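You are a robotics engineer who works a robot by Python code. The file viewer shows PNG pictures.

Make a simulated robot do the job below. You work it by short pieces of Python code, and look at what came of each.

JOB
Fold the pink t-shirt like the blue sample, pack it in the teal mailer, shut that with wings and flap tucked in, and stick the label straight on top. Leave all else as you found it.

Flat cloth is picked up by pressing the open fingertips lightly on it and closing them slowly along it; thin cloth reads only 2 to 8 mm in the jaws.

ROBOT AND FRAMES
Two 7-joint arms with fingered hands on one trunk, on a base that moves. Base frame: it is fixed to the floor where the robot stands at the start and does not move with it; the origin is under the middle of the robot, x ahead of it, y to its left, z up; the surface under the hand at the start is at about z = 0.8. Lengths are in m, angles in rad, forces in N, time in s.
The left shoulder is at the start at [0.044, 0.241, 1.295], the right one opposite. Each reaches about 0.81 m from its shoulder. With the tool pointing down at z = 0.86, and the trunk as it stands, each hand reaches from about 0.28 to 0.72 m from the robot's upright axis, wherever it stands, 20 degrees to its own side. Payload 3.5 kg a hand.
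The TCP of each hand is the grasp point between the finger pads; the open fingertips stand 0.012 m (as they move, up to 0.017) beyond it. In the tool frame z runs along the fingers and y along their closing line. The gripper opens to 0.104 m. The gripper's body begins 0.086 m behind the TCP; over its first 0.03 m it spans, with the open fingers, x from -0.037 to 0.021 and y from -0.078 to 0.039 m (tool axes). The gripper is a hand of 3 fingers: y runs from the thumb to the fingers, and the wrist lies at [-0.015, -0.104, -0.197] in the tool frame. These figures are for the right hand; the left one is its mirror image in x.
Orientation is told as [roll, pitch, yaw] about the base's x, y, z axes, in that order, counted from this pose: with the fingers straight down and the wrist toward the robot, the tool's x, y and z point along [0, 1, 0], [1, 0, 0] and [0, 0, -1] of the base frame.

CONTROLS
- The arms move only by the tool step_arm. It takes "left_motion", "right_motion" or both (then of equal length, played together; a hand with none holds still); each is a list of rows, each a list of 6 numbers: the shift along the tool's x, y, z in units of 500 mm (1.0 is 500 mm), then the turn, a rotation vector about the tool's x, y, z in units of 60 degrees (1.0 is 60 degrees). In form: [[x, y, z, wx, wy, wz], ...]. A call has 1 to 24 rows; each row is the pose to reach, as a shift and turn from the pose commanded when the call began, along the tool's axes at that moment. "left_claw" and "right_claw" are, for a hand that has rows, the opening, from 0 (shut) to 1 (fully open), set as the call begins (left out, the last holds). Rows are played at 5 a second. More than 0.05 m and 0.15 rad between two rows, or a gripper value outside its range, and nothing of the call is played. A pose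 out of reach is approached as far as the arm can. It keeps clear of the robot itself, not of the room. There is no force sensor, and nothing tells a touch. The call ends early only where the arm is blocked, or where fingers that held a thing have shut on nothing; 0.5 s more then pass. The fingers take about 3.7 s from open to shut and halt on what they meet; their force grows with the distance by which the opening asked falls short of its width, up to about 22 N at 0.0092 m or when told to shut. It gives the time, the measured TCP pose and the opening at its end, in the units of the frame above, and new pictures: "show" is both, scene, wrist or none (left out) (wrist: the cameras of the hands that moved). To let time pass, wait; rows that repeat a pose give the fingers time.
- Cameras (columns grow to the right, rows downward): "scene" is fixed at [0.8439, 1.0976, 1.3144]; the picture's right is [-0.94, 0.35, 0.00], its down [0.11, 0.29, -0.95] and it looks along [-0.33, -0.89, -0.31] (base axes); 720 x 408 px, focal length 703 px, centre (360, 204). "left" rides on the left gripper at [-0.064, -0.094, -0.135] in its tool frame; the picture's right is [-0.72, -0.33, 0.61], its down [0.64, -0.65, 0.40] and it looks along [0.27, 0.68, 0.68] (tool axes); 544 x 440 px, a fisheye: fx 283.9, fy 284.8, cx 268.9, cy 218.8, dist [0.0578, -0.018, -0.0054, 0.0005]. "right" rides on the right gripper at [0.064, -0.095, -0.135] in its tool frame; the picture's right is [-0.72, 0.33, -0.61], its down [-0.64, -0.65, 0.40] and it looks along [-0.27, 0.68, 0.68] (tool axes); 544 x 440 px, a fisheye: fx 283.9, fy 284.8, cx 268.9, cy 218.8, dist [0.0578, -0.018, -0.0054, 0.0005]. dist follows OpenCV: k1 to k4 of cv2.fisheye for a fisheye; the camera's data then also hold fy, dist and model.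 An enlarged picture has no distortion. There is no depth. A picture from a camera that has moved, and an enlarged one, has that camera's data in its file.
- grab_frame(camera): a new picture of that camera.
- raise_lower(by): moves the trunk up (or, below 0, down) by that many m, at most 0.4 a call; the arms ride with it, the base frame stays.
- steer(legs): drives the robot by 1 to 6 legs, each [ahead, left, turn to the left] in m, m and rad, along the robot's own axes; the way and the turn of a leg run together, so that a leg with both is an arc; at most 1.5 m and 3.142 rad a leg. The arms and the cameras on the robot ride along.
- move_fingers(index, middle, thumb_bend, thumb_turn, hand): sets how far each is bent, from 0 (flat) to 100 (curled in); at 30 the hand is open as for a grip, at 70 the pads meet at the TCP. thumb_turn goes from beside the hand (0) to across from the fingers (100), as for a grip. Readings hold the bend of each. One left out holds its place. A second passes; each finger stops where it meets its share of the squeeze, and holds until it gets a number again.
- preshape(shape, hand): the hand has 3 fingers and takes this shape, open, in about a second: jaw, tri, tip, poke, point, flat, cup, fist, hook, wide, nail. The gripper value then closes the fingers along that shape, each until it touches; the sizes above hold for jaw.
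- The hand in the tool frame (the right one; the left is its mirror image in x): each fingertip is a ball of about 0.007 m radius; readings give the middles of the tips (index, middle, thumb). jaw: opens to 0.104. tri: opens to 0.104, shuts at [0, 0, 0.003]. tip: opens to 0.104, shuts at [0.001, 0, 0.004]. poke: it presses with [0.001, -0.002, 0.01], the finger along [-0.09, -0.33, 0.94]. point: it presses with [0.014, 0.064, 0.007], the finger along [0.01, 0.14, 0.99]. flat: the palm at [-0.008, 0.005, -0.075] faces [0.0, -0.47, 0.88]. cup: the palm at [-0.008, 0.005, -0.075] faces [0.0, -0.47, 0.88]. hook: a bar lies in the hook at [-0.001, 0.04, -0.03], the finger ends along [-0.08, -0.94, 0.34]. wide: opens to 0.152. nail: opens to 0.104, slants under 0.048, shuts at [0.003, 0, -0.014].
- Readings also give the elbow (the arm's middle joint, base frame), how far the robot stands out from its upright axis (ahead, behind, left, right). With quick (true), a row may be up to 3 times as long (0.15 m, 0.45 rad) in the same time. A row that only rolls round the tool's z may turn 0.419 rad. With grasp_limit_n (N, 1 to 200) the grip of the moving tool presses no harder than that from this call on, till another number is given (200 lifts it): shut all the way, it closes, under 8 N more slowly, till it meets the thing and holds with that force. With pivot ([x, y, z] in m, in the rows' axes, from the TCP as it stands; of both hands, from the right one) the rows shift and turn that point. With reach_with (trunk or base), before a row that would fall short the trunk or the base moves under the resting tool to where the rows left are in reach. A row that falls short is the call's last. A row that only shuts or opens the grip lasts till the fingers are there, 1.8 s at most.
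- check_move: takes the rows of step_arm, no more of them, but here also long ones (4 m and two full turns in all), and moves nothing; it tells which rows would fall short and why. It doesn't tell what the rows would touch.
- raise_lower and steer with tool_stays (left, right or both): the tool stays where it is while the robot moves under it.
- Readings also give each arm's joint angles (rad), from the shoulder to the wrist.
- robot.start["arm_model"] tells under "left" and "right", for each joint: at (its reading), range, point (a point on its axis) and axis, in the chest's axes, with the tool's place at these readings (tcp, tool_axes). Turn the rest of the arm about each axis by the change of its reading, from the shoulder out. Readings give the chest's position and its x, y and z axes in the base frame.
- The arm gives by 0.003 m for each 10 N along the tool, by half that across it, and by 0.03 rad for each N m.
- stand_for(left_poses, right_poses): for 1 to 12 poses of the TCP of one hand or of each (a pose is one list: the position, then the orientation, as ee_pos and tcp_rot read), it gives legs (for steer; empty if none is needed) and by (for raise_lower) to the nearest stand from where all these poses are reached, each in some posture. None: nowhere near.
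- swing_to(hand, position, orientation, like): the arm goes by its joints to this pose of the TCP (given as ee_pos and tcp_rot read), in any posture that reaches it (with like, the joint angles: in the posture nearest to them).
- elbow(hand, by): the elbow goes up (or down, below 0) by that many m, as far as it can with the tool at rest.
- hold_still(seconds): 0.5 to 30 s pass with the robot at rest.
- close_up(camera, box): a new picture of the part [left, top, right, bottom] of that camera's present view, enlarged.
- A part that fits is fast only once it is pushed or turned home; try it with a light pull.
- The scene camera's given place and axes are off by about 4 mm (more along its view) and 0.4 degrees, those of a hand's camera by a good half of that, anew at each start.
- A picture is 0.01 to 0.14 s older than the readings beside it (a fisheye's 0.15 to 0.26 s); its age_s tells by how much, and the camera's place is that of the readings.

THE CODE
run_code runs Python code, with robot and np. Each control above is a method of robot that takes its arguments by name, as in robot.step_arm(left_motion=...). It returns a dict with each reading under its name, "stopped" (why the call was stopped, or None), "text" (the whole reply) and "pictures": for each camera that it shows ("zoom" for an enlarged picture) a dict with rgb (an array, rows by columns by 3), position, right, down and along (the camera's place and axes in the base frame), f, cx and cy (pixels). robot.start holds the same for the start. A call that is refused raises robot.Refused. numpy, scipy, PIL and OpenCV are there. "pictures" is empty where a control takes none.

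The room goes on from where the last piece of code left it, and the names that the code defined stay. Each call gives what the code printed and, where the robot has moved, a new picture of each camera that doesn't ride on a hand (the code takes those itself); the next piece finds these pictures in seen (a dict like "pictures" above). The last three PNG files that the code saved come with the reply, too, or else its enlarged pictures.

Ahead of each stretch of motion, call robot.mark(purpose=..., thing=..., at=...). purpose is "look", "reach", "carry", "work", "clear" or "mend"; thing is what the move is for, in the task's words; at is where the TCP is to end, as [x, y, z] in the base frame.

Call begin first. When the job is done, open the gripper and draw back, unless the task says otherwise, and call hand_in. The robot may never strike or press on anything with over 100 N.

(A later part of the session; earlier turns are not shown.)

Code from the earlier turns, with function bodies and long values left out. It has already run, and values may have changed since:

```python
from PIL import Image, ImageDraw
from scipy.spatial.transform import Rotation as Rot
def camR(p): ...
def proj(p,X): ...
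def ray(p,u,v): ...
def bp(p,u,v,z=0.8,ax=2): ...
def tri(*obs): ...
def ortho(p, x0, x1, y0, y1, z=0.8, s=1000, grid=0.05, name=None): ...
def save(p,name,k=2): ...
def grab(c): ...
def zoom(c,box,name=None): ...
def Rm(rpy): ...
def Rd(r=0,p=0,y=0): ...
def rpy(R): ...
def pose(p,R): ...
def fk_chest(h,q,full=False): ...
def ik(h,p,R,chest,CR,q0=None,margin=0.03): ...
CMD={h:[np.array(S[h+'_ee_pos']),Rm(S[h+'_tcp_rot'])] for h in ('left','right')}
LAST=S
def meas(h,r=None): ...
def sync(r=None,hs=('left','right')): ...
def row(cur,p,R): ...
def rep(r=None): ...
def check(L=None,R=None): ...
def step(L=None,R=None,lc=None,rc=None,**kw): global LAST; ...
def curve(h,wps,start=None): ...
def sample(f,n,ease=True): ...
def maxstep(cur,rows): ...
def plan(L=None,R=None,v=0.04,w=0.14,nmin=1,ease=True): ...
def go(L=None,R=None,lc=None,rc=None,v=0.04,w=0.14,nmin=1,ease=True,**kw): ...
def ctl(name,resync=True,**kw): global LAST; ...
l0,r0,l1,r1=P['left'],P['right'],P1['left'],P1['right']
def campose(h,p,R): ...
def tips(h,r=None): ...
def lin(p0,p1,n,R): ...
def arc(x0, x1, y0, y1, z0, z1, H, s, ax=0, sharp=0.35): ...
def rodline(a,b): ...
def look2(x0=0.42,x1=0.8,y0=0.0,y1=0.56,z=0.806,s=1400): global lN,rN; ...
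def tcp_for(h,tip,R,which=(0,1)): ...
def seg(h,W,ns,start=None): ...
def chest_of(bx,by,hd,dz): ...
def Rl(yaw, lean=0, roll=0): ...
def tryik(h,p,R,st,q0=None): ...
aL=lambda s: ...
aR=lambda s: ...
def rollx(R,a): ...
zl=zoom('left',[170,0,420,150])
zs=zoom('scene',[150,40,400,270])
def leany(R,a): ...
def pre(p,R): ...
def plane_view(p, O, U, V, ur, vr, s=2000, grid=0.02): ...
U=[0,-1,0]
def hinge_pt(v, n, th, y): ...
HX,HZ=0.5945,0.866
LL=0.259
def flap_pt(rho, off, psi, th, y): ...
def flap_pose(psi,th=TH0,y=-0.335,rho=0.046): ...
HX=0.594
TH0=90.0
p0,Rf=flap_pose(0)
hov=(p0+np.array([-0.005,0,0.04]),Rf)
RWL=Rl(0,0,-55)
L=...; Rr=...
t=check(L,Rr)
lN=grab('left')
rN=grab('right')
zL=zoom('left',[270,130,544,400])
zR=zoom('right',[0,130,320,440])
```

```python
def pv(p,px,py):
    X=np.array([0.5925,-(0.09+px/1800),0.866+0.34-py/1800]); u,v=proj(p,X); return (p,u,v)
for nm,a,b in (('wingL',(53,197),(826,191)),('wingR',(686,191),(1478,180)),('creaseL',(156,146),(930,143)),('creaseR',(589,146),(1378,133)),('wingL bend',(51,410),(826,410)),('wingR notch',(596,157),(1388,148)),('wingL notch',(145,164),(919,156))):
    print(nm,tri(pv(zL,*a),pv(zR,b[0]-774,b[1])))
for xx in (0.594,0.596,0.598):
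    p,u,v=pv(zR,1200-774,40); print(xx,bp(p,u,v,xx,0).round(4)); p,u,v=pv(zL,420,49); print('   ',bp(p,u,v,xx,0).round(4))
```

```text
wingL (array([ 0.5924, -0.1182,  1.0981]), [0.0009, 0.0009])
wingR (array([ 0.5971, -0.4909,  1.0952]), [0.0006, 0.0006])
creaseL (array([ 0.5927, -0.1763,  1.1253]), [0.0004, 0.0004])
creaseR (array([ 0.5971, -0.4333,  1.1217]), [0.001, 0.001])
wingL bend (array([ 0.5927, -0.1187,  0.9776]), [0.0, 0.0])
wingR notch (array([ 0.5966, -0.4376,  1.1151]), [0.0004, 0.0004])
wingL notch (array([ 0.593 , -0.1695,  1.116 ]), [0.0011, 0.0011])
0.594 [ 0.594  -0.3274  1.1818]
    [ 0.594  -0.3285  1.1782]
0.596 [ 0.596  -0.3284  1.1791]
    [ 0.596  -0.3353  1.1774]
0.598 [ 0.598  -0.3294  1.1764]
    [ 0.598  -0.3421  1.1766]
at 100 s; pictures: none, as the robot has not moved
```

```python
HX=0.596; LL=0.2575
def flap_pose(psi,th=90.0,y=-0.335,rho=0.044):
    pit=-np.interp(psi,[0,40,125],[10,50,110]); R=Rd(0,pit,0)
    return flap_pt(rho,0,psi,th,y)-R@np.array([0,-0.001,0.0035]),R
p0,Rf=flap_pose(0)
robot.mark(purpose='reach',thing='teal mailer, flap',at=[float(v) for v in p0])
step(None,seg('right',[(p0,Rf)],[4]))
step(None,[(p0,Rf)],rc=0,grasp_limit_n=10); rep(); print(tips('right').tolist())
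robot.mark(purpose='work',thing='teal mailer, crease the flap',at=[float(v) for v in flap_pose(125)[0]])
step(None,[flap_pose(a) for a in np.linspace(0,56,9)[1:]]); rep(); print(tips('right').tolist())
lN=grab('left'); rN=grab('right');save(np.hstack([lN['rgb'],rN['rgb']]),'z1.png',1.4)
save(zoom('scene',[130,0,450,280]),'z3.png',1.8)
```

```text
t 103.1 stopped: None
  left [ 0.5931 -0.0756  1.085 ] [-55.    0.    0.2] w 0.03 err [ 0.0001 -0.0006 -0.    ] elb [0.234, 0.143, 1.08]
  right [ 0.5964 -0.3348  1.1711] [ -0.2 -10.1   0.3] w 0.0 err [ 0.      0.0002 -0.    ] elb [0.381, -0.6, 1.249]
[[0.6003, -0.3277, 1.1674], [0.6022, -0.3461, 1.1684], [0.587, -0.3347, 1.1658]]
t 105.1 stopped: None
  left [ 0.5925 -0.0759  1.0852] [-55.    0.    0.2] w 0.03 err [-0.0005 -0.0009  0.0002] elb [0.234, 0.143, 1.08]
  right [ 0.5541 -0.3354  1.1565] [  1.1 -61.6  -1. ] w 0.0 err [-0.0028 -0.0004  0.0058] elb [0.358, -0.628, 1.183]
[[0.5602, -0.3301, 1.1585], [0.561, -0.3459, 1.1586], [0.5527, -0.3356, 1.1478]]
at 105 s; pictures: scene, z1.png, z3.png
```

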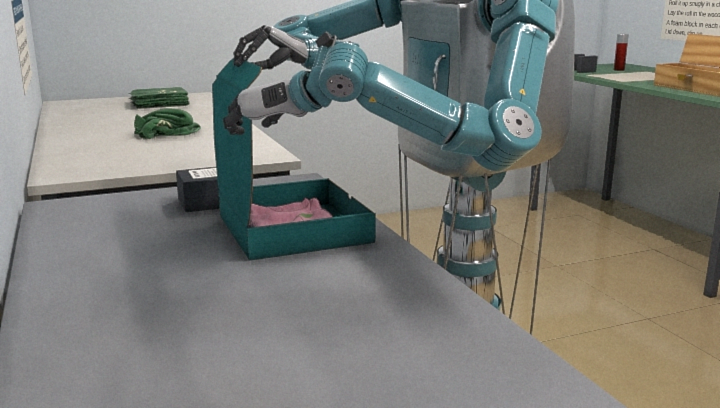

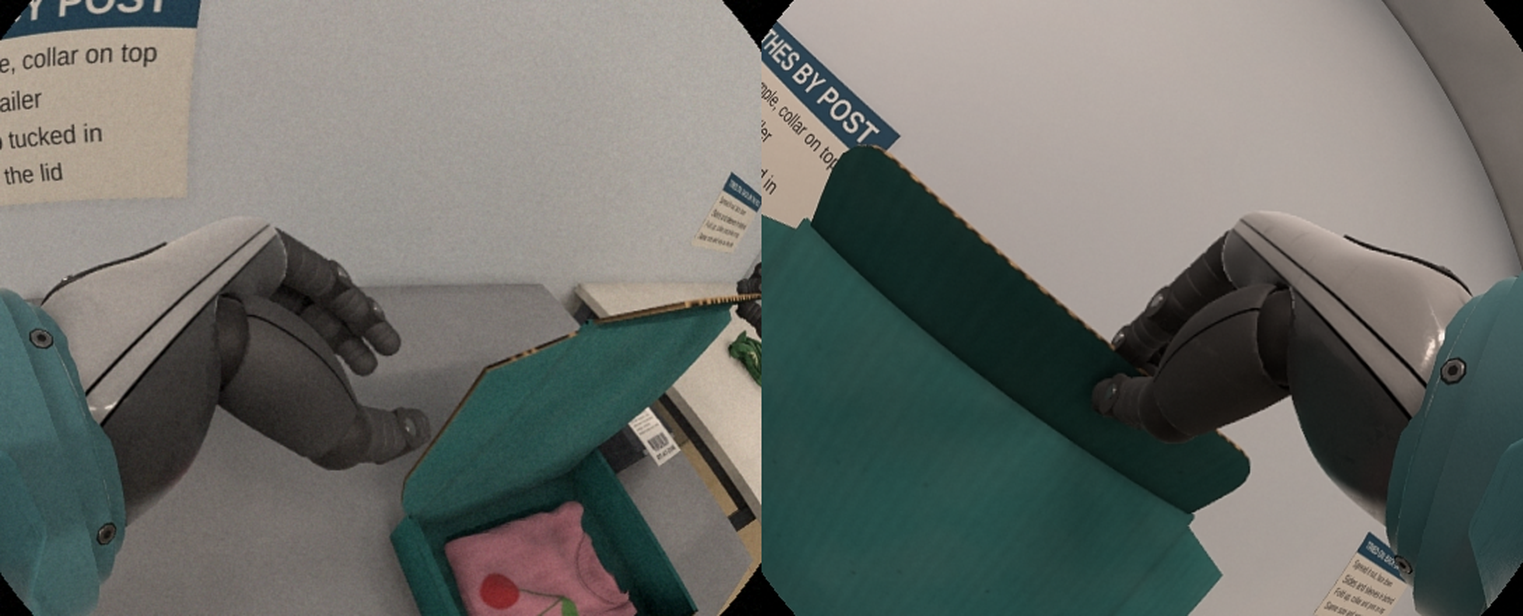

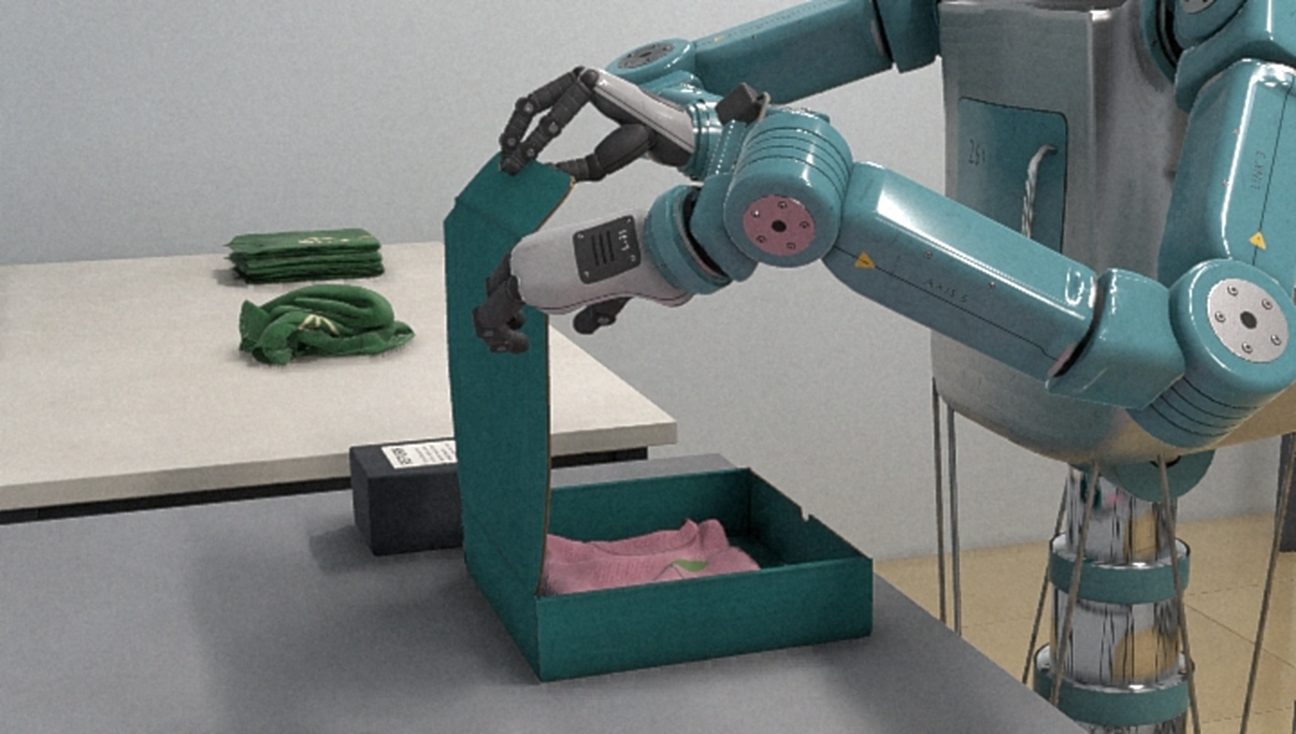

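```python
r=robot.grab_frame(camera='right'); print(r['text']); print(LAST['right_joint angles'], LAST['text'][-400:])
rN=r['pictures']['right']; print(rN['position'],campose('right',*CMD['right'])['position'],campose('right',*meas('right'))['position'])
zR=zoom('right',[0,80,380,440]); zL=zoom('left',[320,180,544,300])
save(zR,'z1.png',1.6); save(zL,'z2.png',1.6); save(zoom('scene',[190,10,330,110]),'z3.png',1.6)
```

```text
taken
[1.33, 0.456, -1.702, 2.189, -0.532, -1.766, 1.6]  0.456, -1.702, 2.189, -0.532, -1.766, 1.6]
right_elbow: [0.358, -0.628, 1.183]
right joints allow a turn about the tool's z of: [1.396, -2.094]
trunk travel left (down, up): [-0.371, 0.383]
robot x, y, heading: [0.0425, -0.2806, -0.001]
stands out: [0.61, 0.24, 0.49, 0.41]
chest position: [0.0699, -0.28, 1.277]
chest axes: [[0.997, -0.0012, -0.077], [0.0012, 1.0, 0.0003], [0.077, -0.0004, 0.997]]
[ 0.3905 -0.2708  1.1395] [ 0.39205127 -0.2706      1.13355493] [ 0.38932984 -0.27079277  1.13910284]
at 105 s; pictures: z1.png, z2.png, z3.png
```

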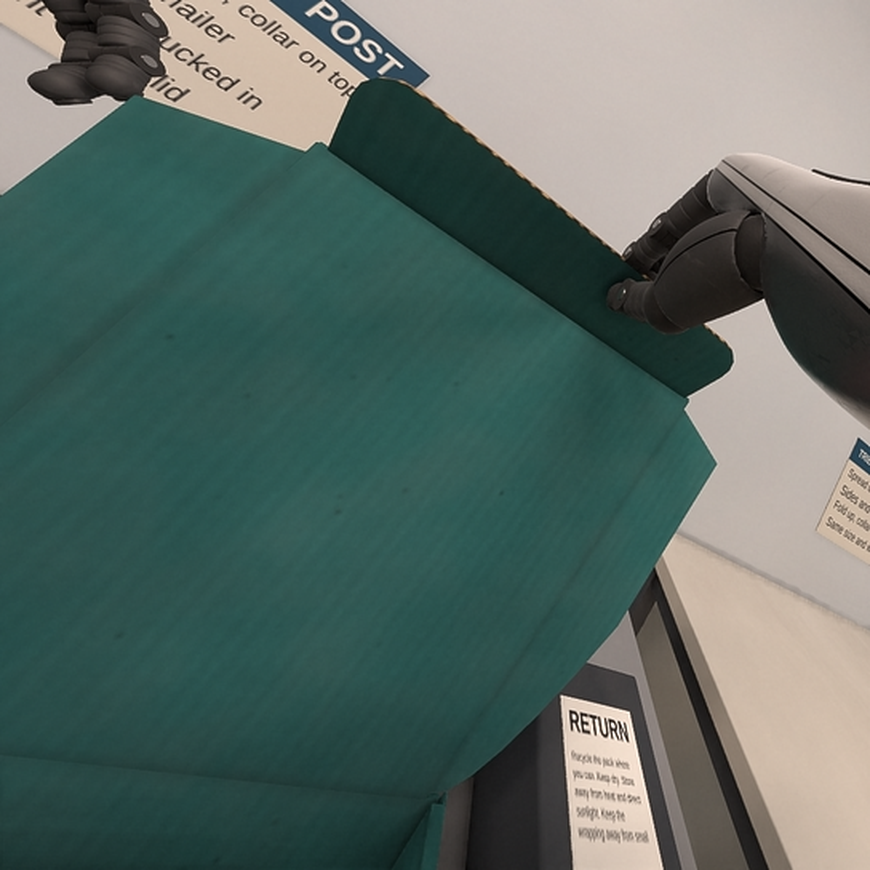

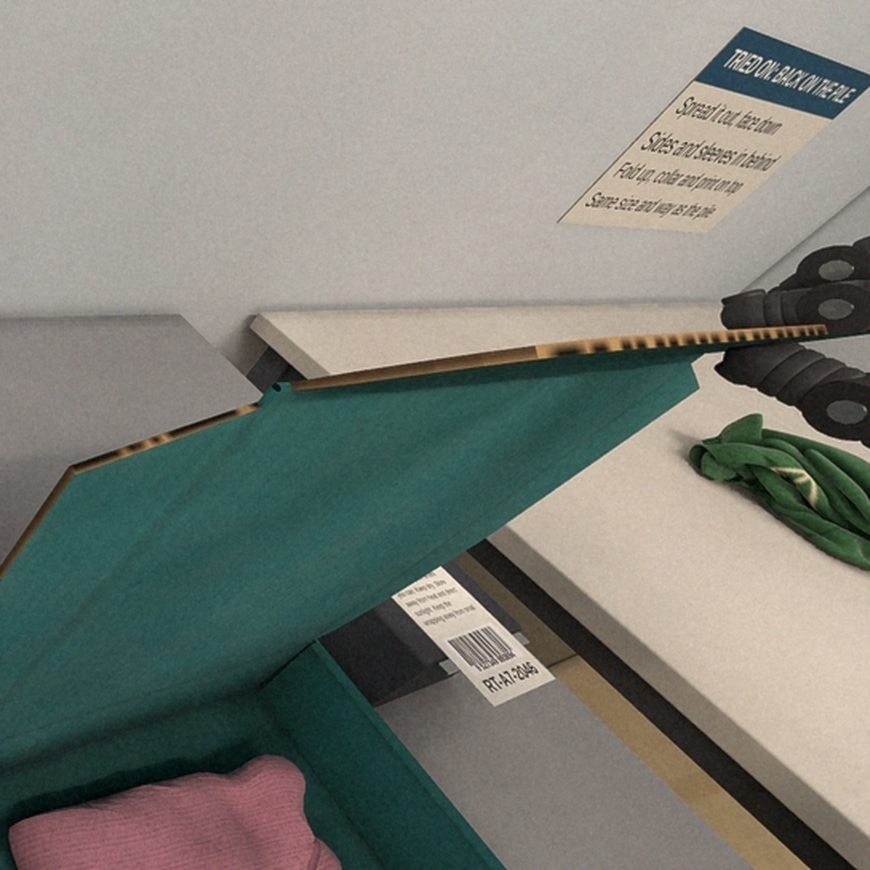

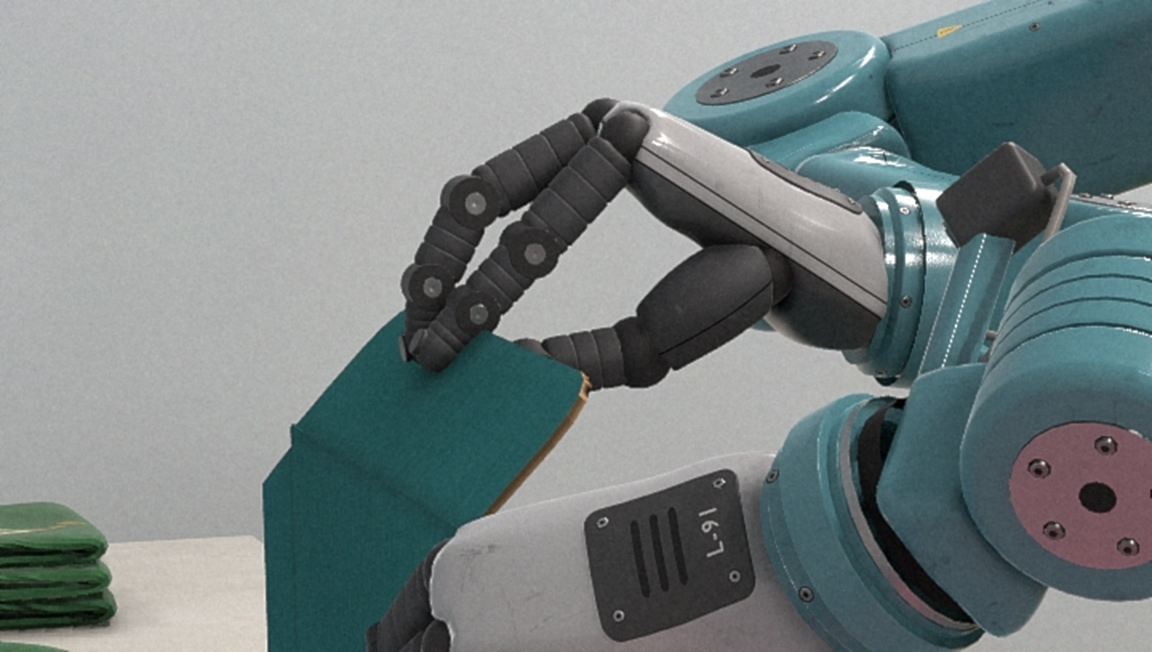

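```python
print(LAST['text'])
pm,Rm_=meas('right'); print('rot err (base)',np.degrees(Rot.from_matrix(Rm_@CMD['right'][1].T).as_rotvec()).round(2),'cmd',CMD['right'][0],np.degrees(rpy(CMD['right'][1])))
print('wingL',tri((zR,135/1.6,96/1.6),(zL,76/1.6,473/1.6)))
print('creaseL',tri((zR,328/1.6,148/1.6),(zL,293/1.6,390/1.6)))
print('wingR',tri((zR,717/1.6,462/1.6),(zL,698/1.6,390/1.6)))
```

```text
clock: 105.1
left_ee_pos: [0.5925, -0.0759, 1.0852]
left_tcp_rot: [-0.96, 0.0, 0.003]
left_grip_width: 0.03
left_shape: jaw
left_bend: [58.0, 58.0, 59.0, 100.0]
left_fingertips: [[-0.0061, 0.0225, 0.0041], [0.0109, 0.0229, 0.003], [0.0002, -0.0236, 0.0034]]
left_joint angles: [0.592, 0.667, -0.209, 1.688, 1.342, -1.082, 0.606]
left_elbow: [0.234, 0.143, 1.08]
right_ee_pos: [0.5541, -0.3354, 1.1565]
right_tcp_rot: [0.019, -1.075, -0.017]
right_grip_width: 0.0
right_shape: jaw
right_bend: [69.0, 70.0, 69.0, 100.0]
right_fingertips: [[0.0053, 0.0046, 0.0044], [-0.0105, 0.0052, 0.005], [-0.0003, -0.0083, 0.0029]]
right_joint angles: [1.33, 0.456, -1.702, 2.189, -0.532, -1.766, 1.6]
right_elbow: [0.358, -0.628, 1.183]
right joints allow a turn about the tool's z of: [1.396, -2.094]
trunk travel left (down, up): [-0.371, 0.383]
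robot x, y, heading: [0.0425, -0.2806, -0.001]
stands out: [0.61, 0.24, 0.49, 0.41]
chest position: [0.0699, -0.28, 1.277]
chest axes: [[0.997, -0.0012, -0.077], [0.0012, 1.0, 0.0003], [0.077, -0.0004, 0.997]]
rot err (base) [ 0.52 -0.3  -0.02] cmd [ 0.55693282 -0.335       1.15066268] [  0.         -61.29411765   0.        ]
wingL (array([ 0.583 , -0.1191,  1.0966]), [0.0012, 0.0012])
creaseL (array([ 0.5818, -0.1758,  1.1229]), [0.001, 0.001])
wingR (array([ 0.587 , -0.4871,  1.0965]), [0.0006, 0.0006])
at 105 s; pictures: none, as the robot has not moved
```

```python
step(None,[flap_pose(a) for a in np.linspace(56,92,7)[1:]]); rep(); print(tips('right').tolist(),LAST['right_fingertips'],LAST['right_joint angles'])
pm,Rm_=meas('right'); print('rot err (base)',np.degrees(Rot.from_matrix(Rm_@CMD['right'][1].T).as_rotvec()).round(2))
lN=grab('left'); rN=grab('right');save(np.hstack([lN['rgb'],rN['rgb']]),'z1.png',1.4)
save(zoom('scene',[130,0,450,280]),'z3.png',1.8)
```

```text
t 106.7 stopped: None
  left [ 0.5925 -0.0758  1.0855] [-55.    0.    0.2] w 0.03 err [-0.0005 -0.0008  0.0005] elb [0.234, 0.143, 1.08]
  right [ 0.5467 -0.3355  1.1279] [  6.6 -87.3  -6.2] w 0.0 err [-0.0019 -0.0005  0.0047] elb [0.329, -0.618, 1.116]
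[[0.5513, -0.3302, 1.1323], [0.5509, -0.3465, 1.1325], [0.5492, -0.3357, 1.1195]] [[0.0053, 0.0046, 0.0044], [-0.011, 0.0048, 0.0039], [-0.0003, -0.0083, 0.0029]] [1.08, 0.421, -1.796, 1.873, -1.232, -1.721, 1.766]
rot err (base) [ 0.31 -0.63  0.39]
at 107 s; pictures: scene, z1.png, z3.png
```

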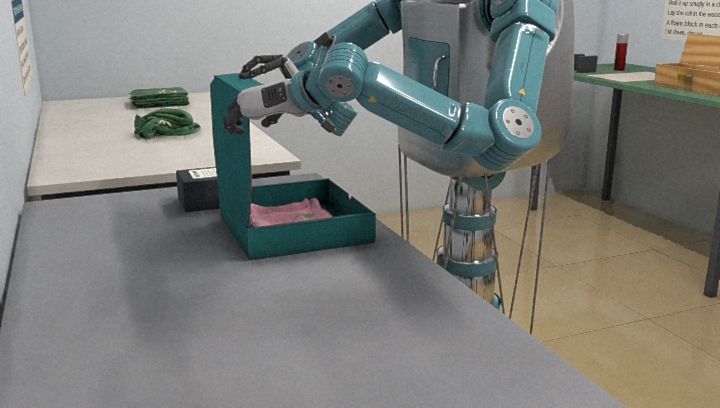

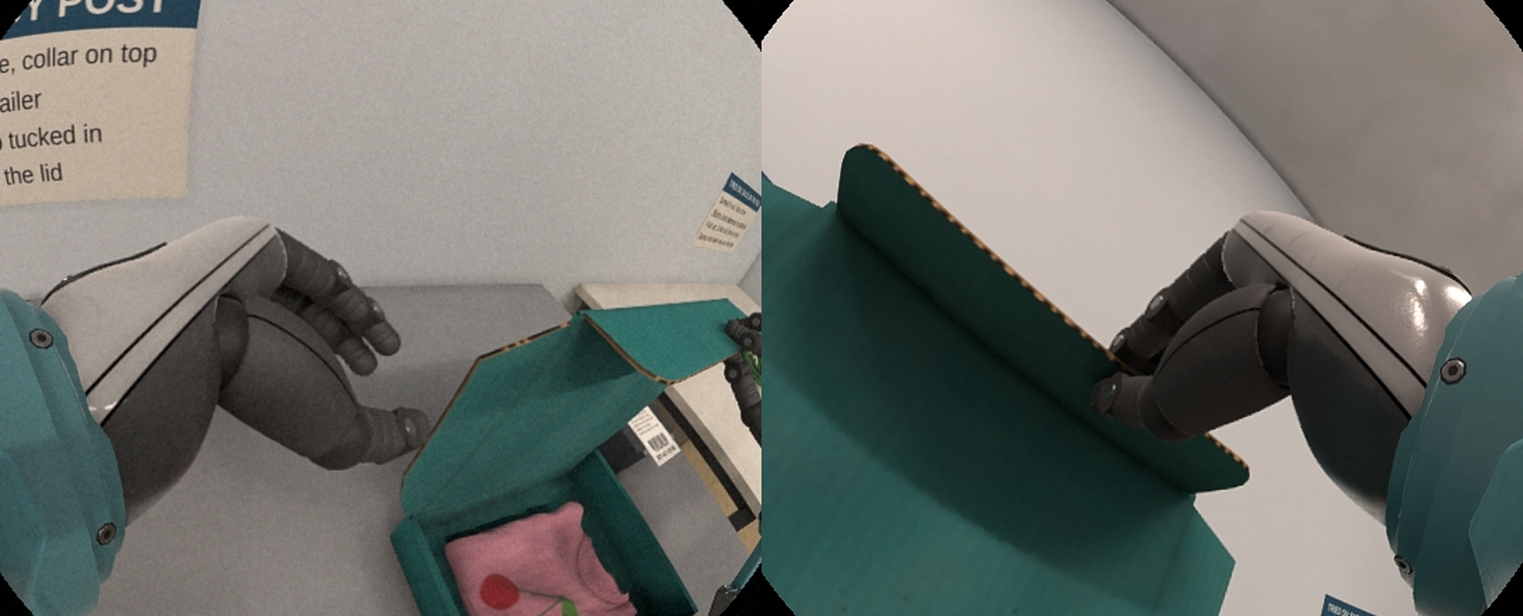

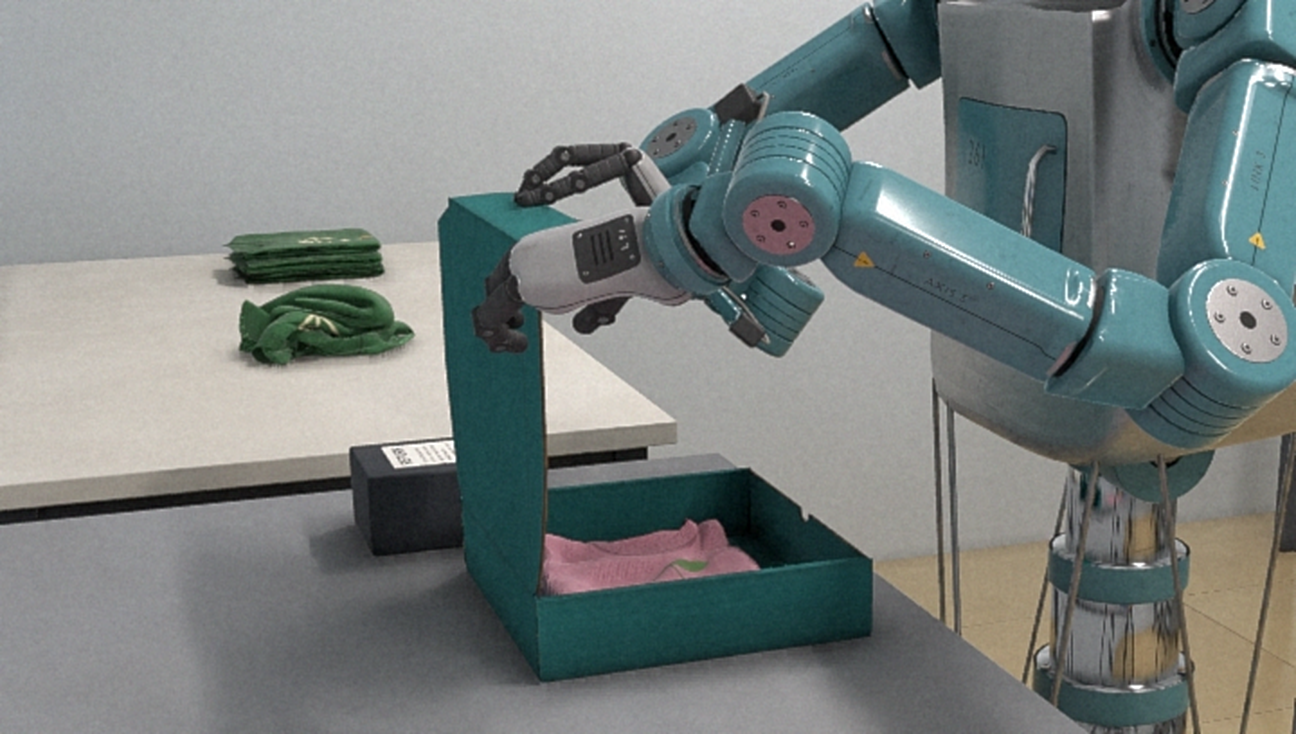

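```python
def flap_pose(psi,th=90.0,y=-0.335,rho=0.044):
    pit=-np.interp(psi,[0,40,92,134],[10,50,86.7,107]); R=Rd(0,pit,0)
    return flap_pt(rho,0,psi,th,y)-R@np.array([0,-0.001,0.0035]),R
rows=[flap_pose(a) for a in np.linspace(92,134,7)[1:]]
print((rows[-1][0]+rows[-1][1]@np.array([-0.015,-0.104,-0.197])).round(3)); t=check(R=rows)
step(None,rows); rep(); print(tips('right').tolist(),LAST['right_fingertips'],LAST['right_joint angles'])
lN=grab('left'); rN=grab('right');save(np.hstack([lN['rgb'],rN['rgb']]),'z1.png',1.4)
save(zoom('scene',[130,0,450,280]),'z3.png',1.8)
```

```text
[ 0.403 -0.35   0.936]
every row is in reach
right fingertips at the last pose, as now bent (base frame): [[0.564, -0.33, 1.099], [0.563, -0.346, 1.099], [0.566, -0.335, 1.087]]
t 108.3 stopped: None
  left [ 0.5923 -0.0758  1.0856] [-55.    0.    0.2] w 0.03 err [-0.0007 -0.0008  0.0006] elb [0.233, 0.143, 1.08]
  right [ 0.5592 -0.3353  1.0986] [ 179.4  -72.2 -179.2] w 0.0 err [-0.0015 -0.0003  0.0057] elb [0.309, -0.576, 1.074]
[[0.562, -0.33, 1.1043], [0.5615, -0.3463, 1.1043], [0.5646, -0.3349, 1.0907]] [[0.0053, 0.0046, 0.0044], [-0.011, 0.0048, 0.0039], [0.0004, -0.0092, 0.0027]] [0.915, 0.279, -1.709, 1.333, -1.644, -1.763, 2.077]
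at 108 s; pictures: scene, z1.png, z3.png
```

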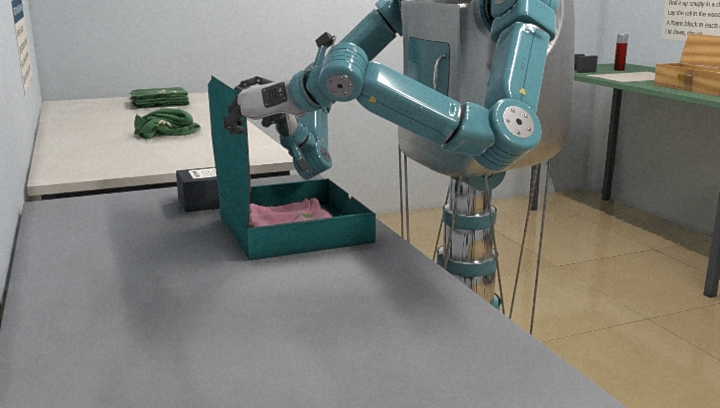

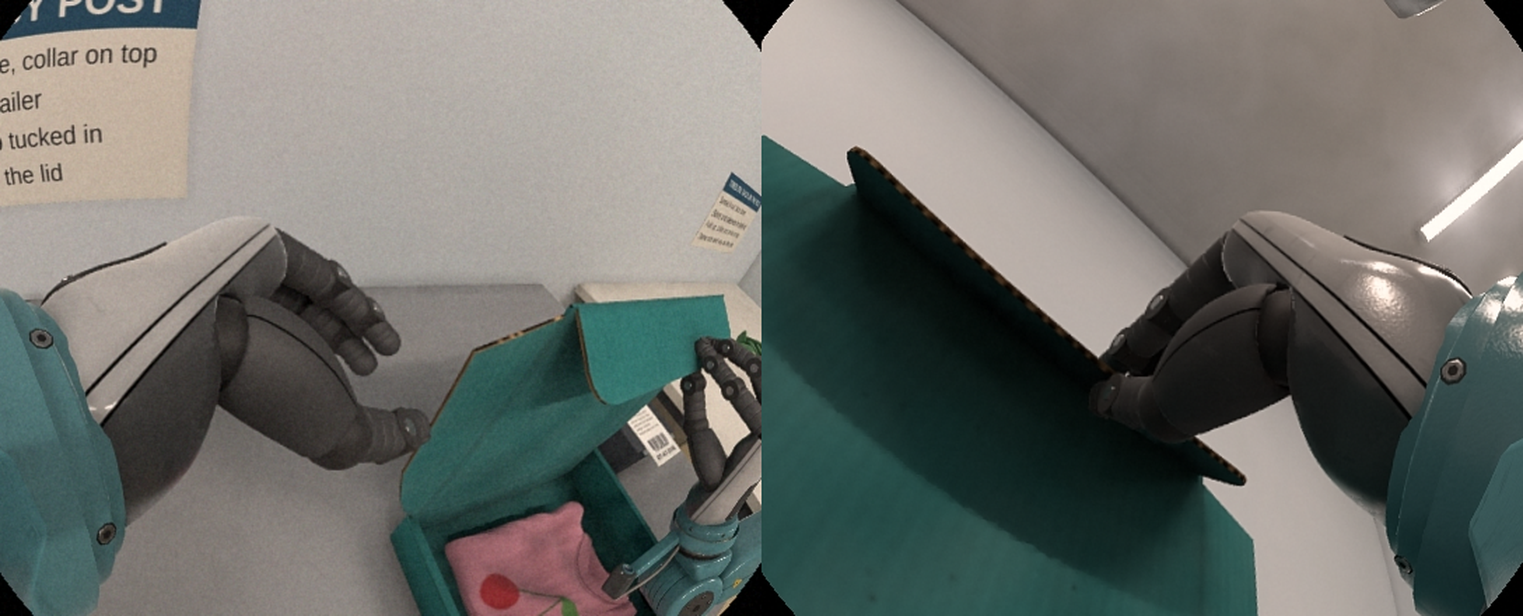

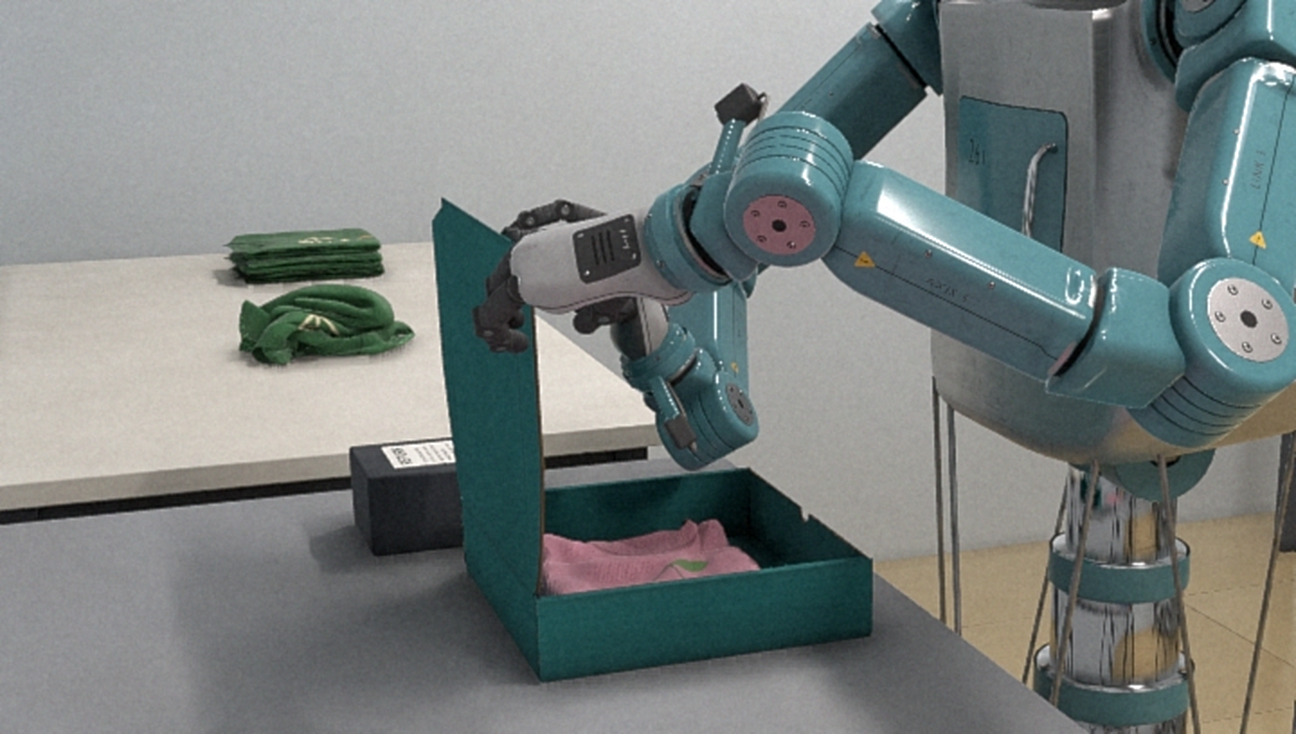

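```python
robot.mark(purpose='clear',thing='teal mailer, flap',at=[0.50,-0.42,1.13])
W=[flap_pose(112),([0.535,-0.337,1.128],Rd(0,-86,0)),([0.505,-0.35,1.135],Rd(0,-78,0)),([0.49,-0.44,1.13],Rot.from_euler('x',np.radians(15)).as_matrix()@Rd(0,-52,0))]
rows=seg('right',W,[3,3,2,5]); t=check(R=rows)
if 'fall short' not in t:
    step(None,rows,rc=0.3); rep()
lN=grab('left'); rN=grab('right');save(np.hstack([lN['rgb'],rN['rgb']]),'z1.png',1.4)
save(zoom('scene',[130,0,450,280]),'z3.png',1.8)
```

```text
right hand would fall short: row 13 (row 13: joint 4 at its end (1 is at the shoulder); short by 0.025 m and 0.105 rad; the last pose is in reach with the trunk moved by 0.05 m; with reach_with the robot looks for a place from which the rows are in reach)
right fingertips at the last pose, as now bent (base frame): [[0.496, -0.435, 1.132], [0.496, -0.451, 1.129], [0.487, -0.436, 1.122]]
at 108 s; pictures: scene, z1.png, z3.png
```

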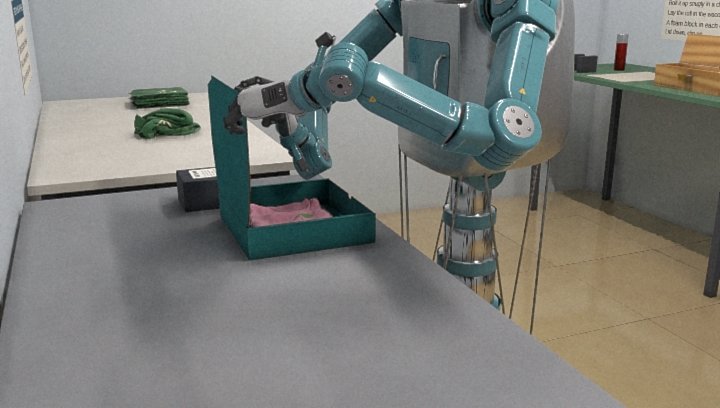

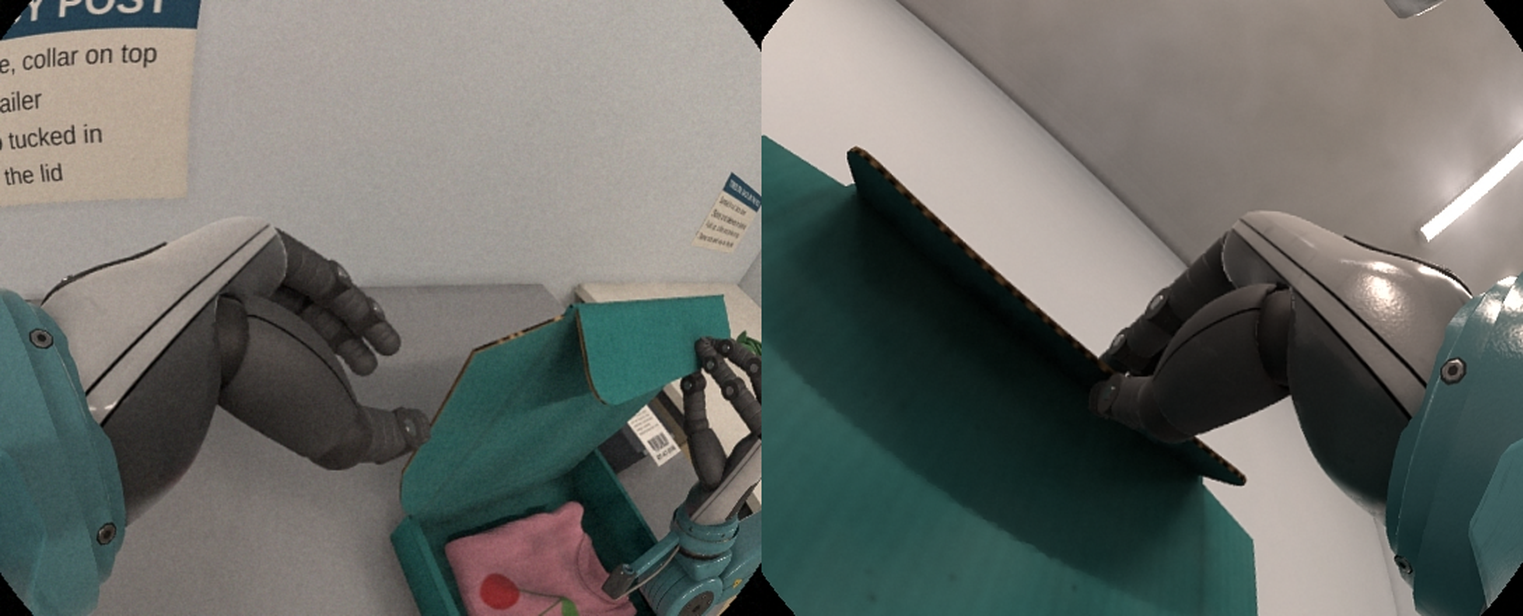

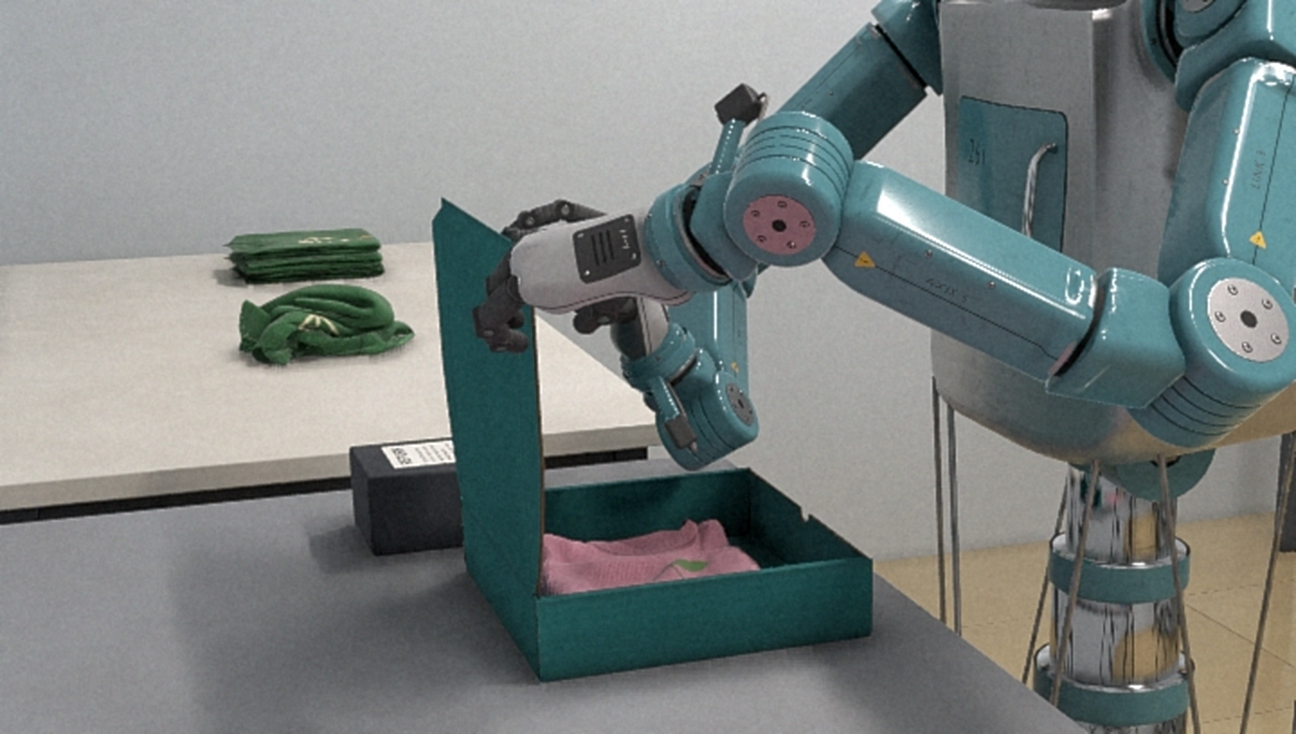

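```python
robot.mark(purpose='clear',thing='teal mailer, flap',at=[0.51,-0.35,1.125])
W=[flap_pose(112),([0.535,-0.337,1.126],Rd(0,-88,0)),([0.51,-0.35,1.125],Rd(0,-82,0))]
rows=seg('right',W,[3,3,2]); t=check(R=rows)
if 'fall short' not in t:
    step(None,rows,rc=0.3); rep()
lN=grab('left'); rN=grab('right');save(np.hstack([lN['rgb'],rN['rgb']]),'z1.png',1.4)
save(zoom('scene',[130,0,450,280]),'z3.png',1.8)
```

```text
every row is in reach
right fingertips at the last pose, as now bent (base frame): [[0.515, -0.345, 1.129], [0.515, -0.361, 1.13], [0.512, -0.349, 1.116]]
t 110.5 stopped: None
  left [ 0.5932 -0.0754  1.0851] [-55.    0.    0.2] w 0.03 err [ 0.0002 -0.0004  0.0001] elb [0.234, 0.143, 1.08]
  right [ 0.5099 -0.3496  1.1258] [  0.4 -82.1  -0.2] w 0.0314 err [-0.0001  0.0004  0.0008] elb [0.29, -0.643, 1.084]
at 111 s; pictures: scene, z1.png, z3.png
```

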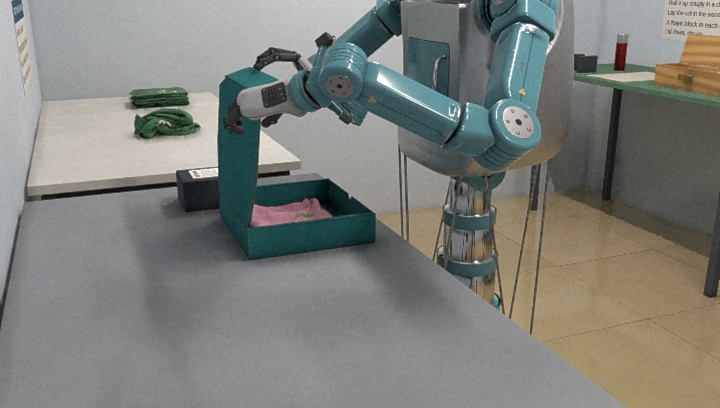

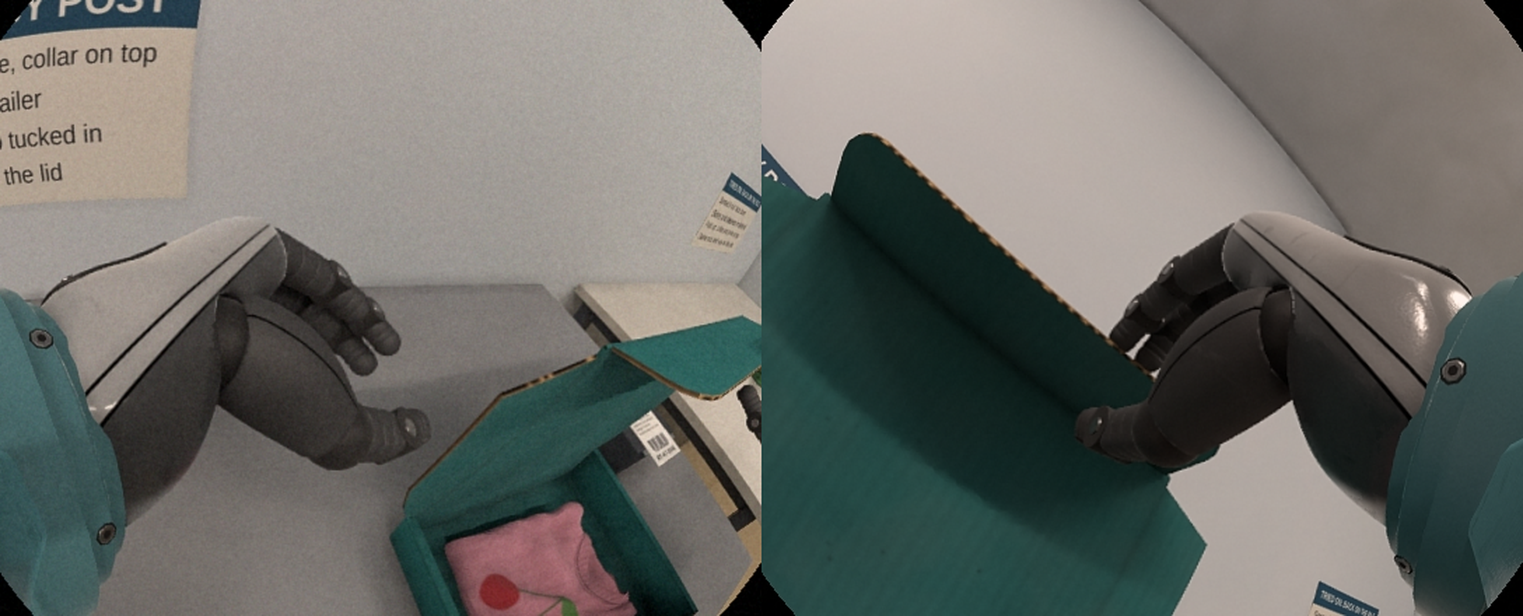

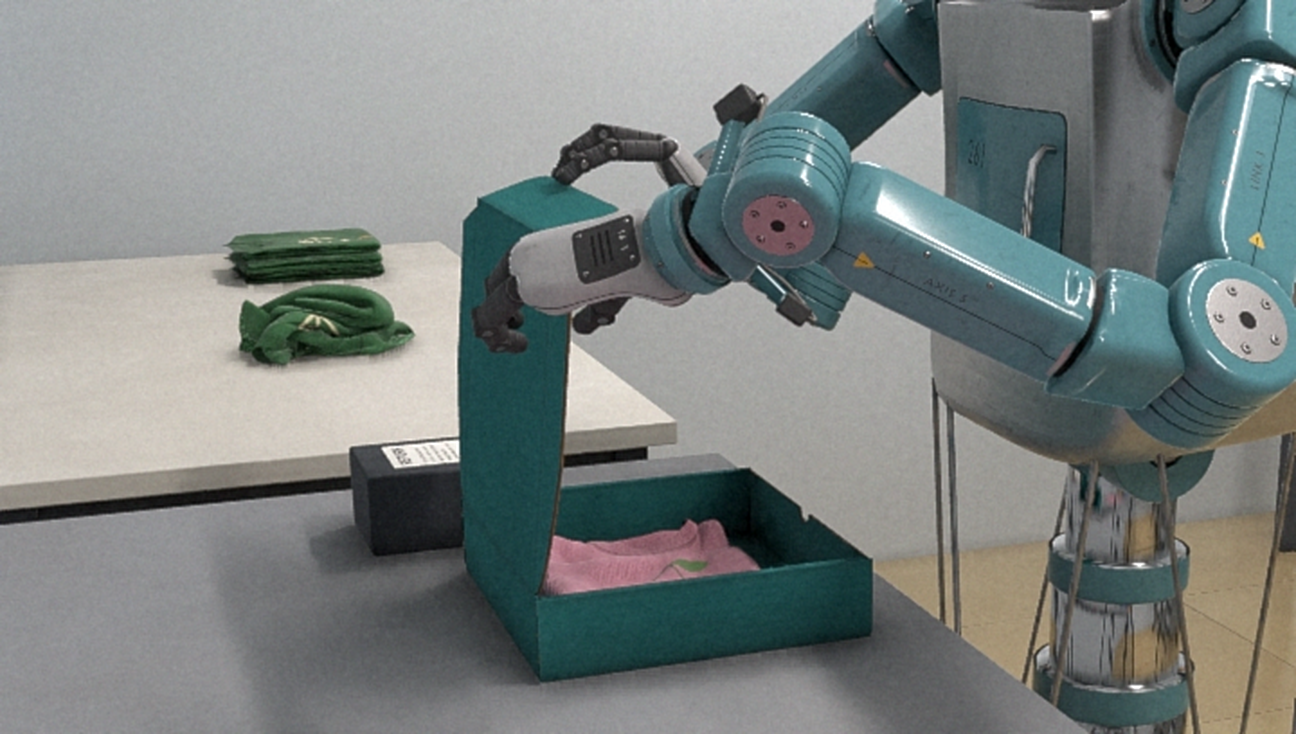

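```python
RWR=Rl(0,0,55)
W=[([0.508,-0.36,1.148],Rd(0,-78,0)),([0.515,-0.45,1.11],Rl(0,-55,20)),([0.54,-0.535,1.08],Rl(0,-25,45)),([0.598,-0.536,1.085],RWR)]
rows=seg('right',W,[2,5,6,4]); t=check(R=rows)
if 'fall short' not in t:
    robot.mark(purpose='reach',thing='teal mailer, right wing',at=[0.598,-0.536,1.085])
    step(None,rows); rep()
lN=grab('left'); rN=grab('right');save(np.hstack([lN['rgb'],rN['rgb']]),'z1.png',1.4)
save(zoom('scene',[130,0,450,280]),'z3.png',1.8)
```

```text
every row is in reach
right fingertips at the last pose, as now bent (base frame): [[0.621, -0.529, 1.088], [0.621, -0.539, 1.075], [0.574, -0.533, 1.084]]
t 115.6 stopped: None
  left [ 0.5928 -0.0753  1.0852] [-55.    0.    0.2] w 0.03 err [-0.0002 -0.0003  0.0002] elb [0.234, 0.143, 1.08]
  right [ 0.5974 -0.5364  1.0862] [55.2  0.1  0.3] w 0.0308 err [-0.0006 -0.0004  0.0012] elb [0.222, -0.763, 1.152]
at 116 s; pictures: scene, z1.png, z3.png
```

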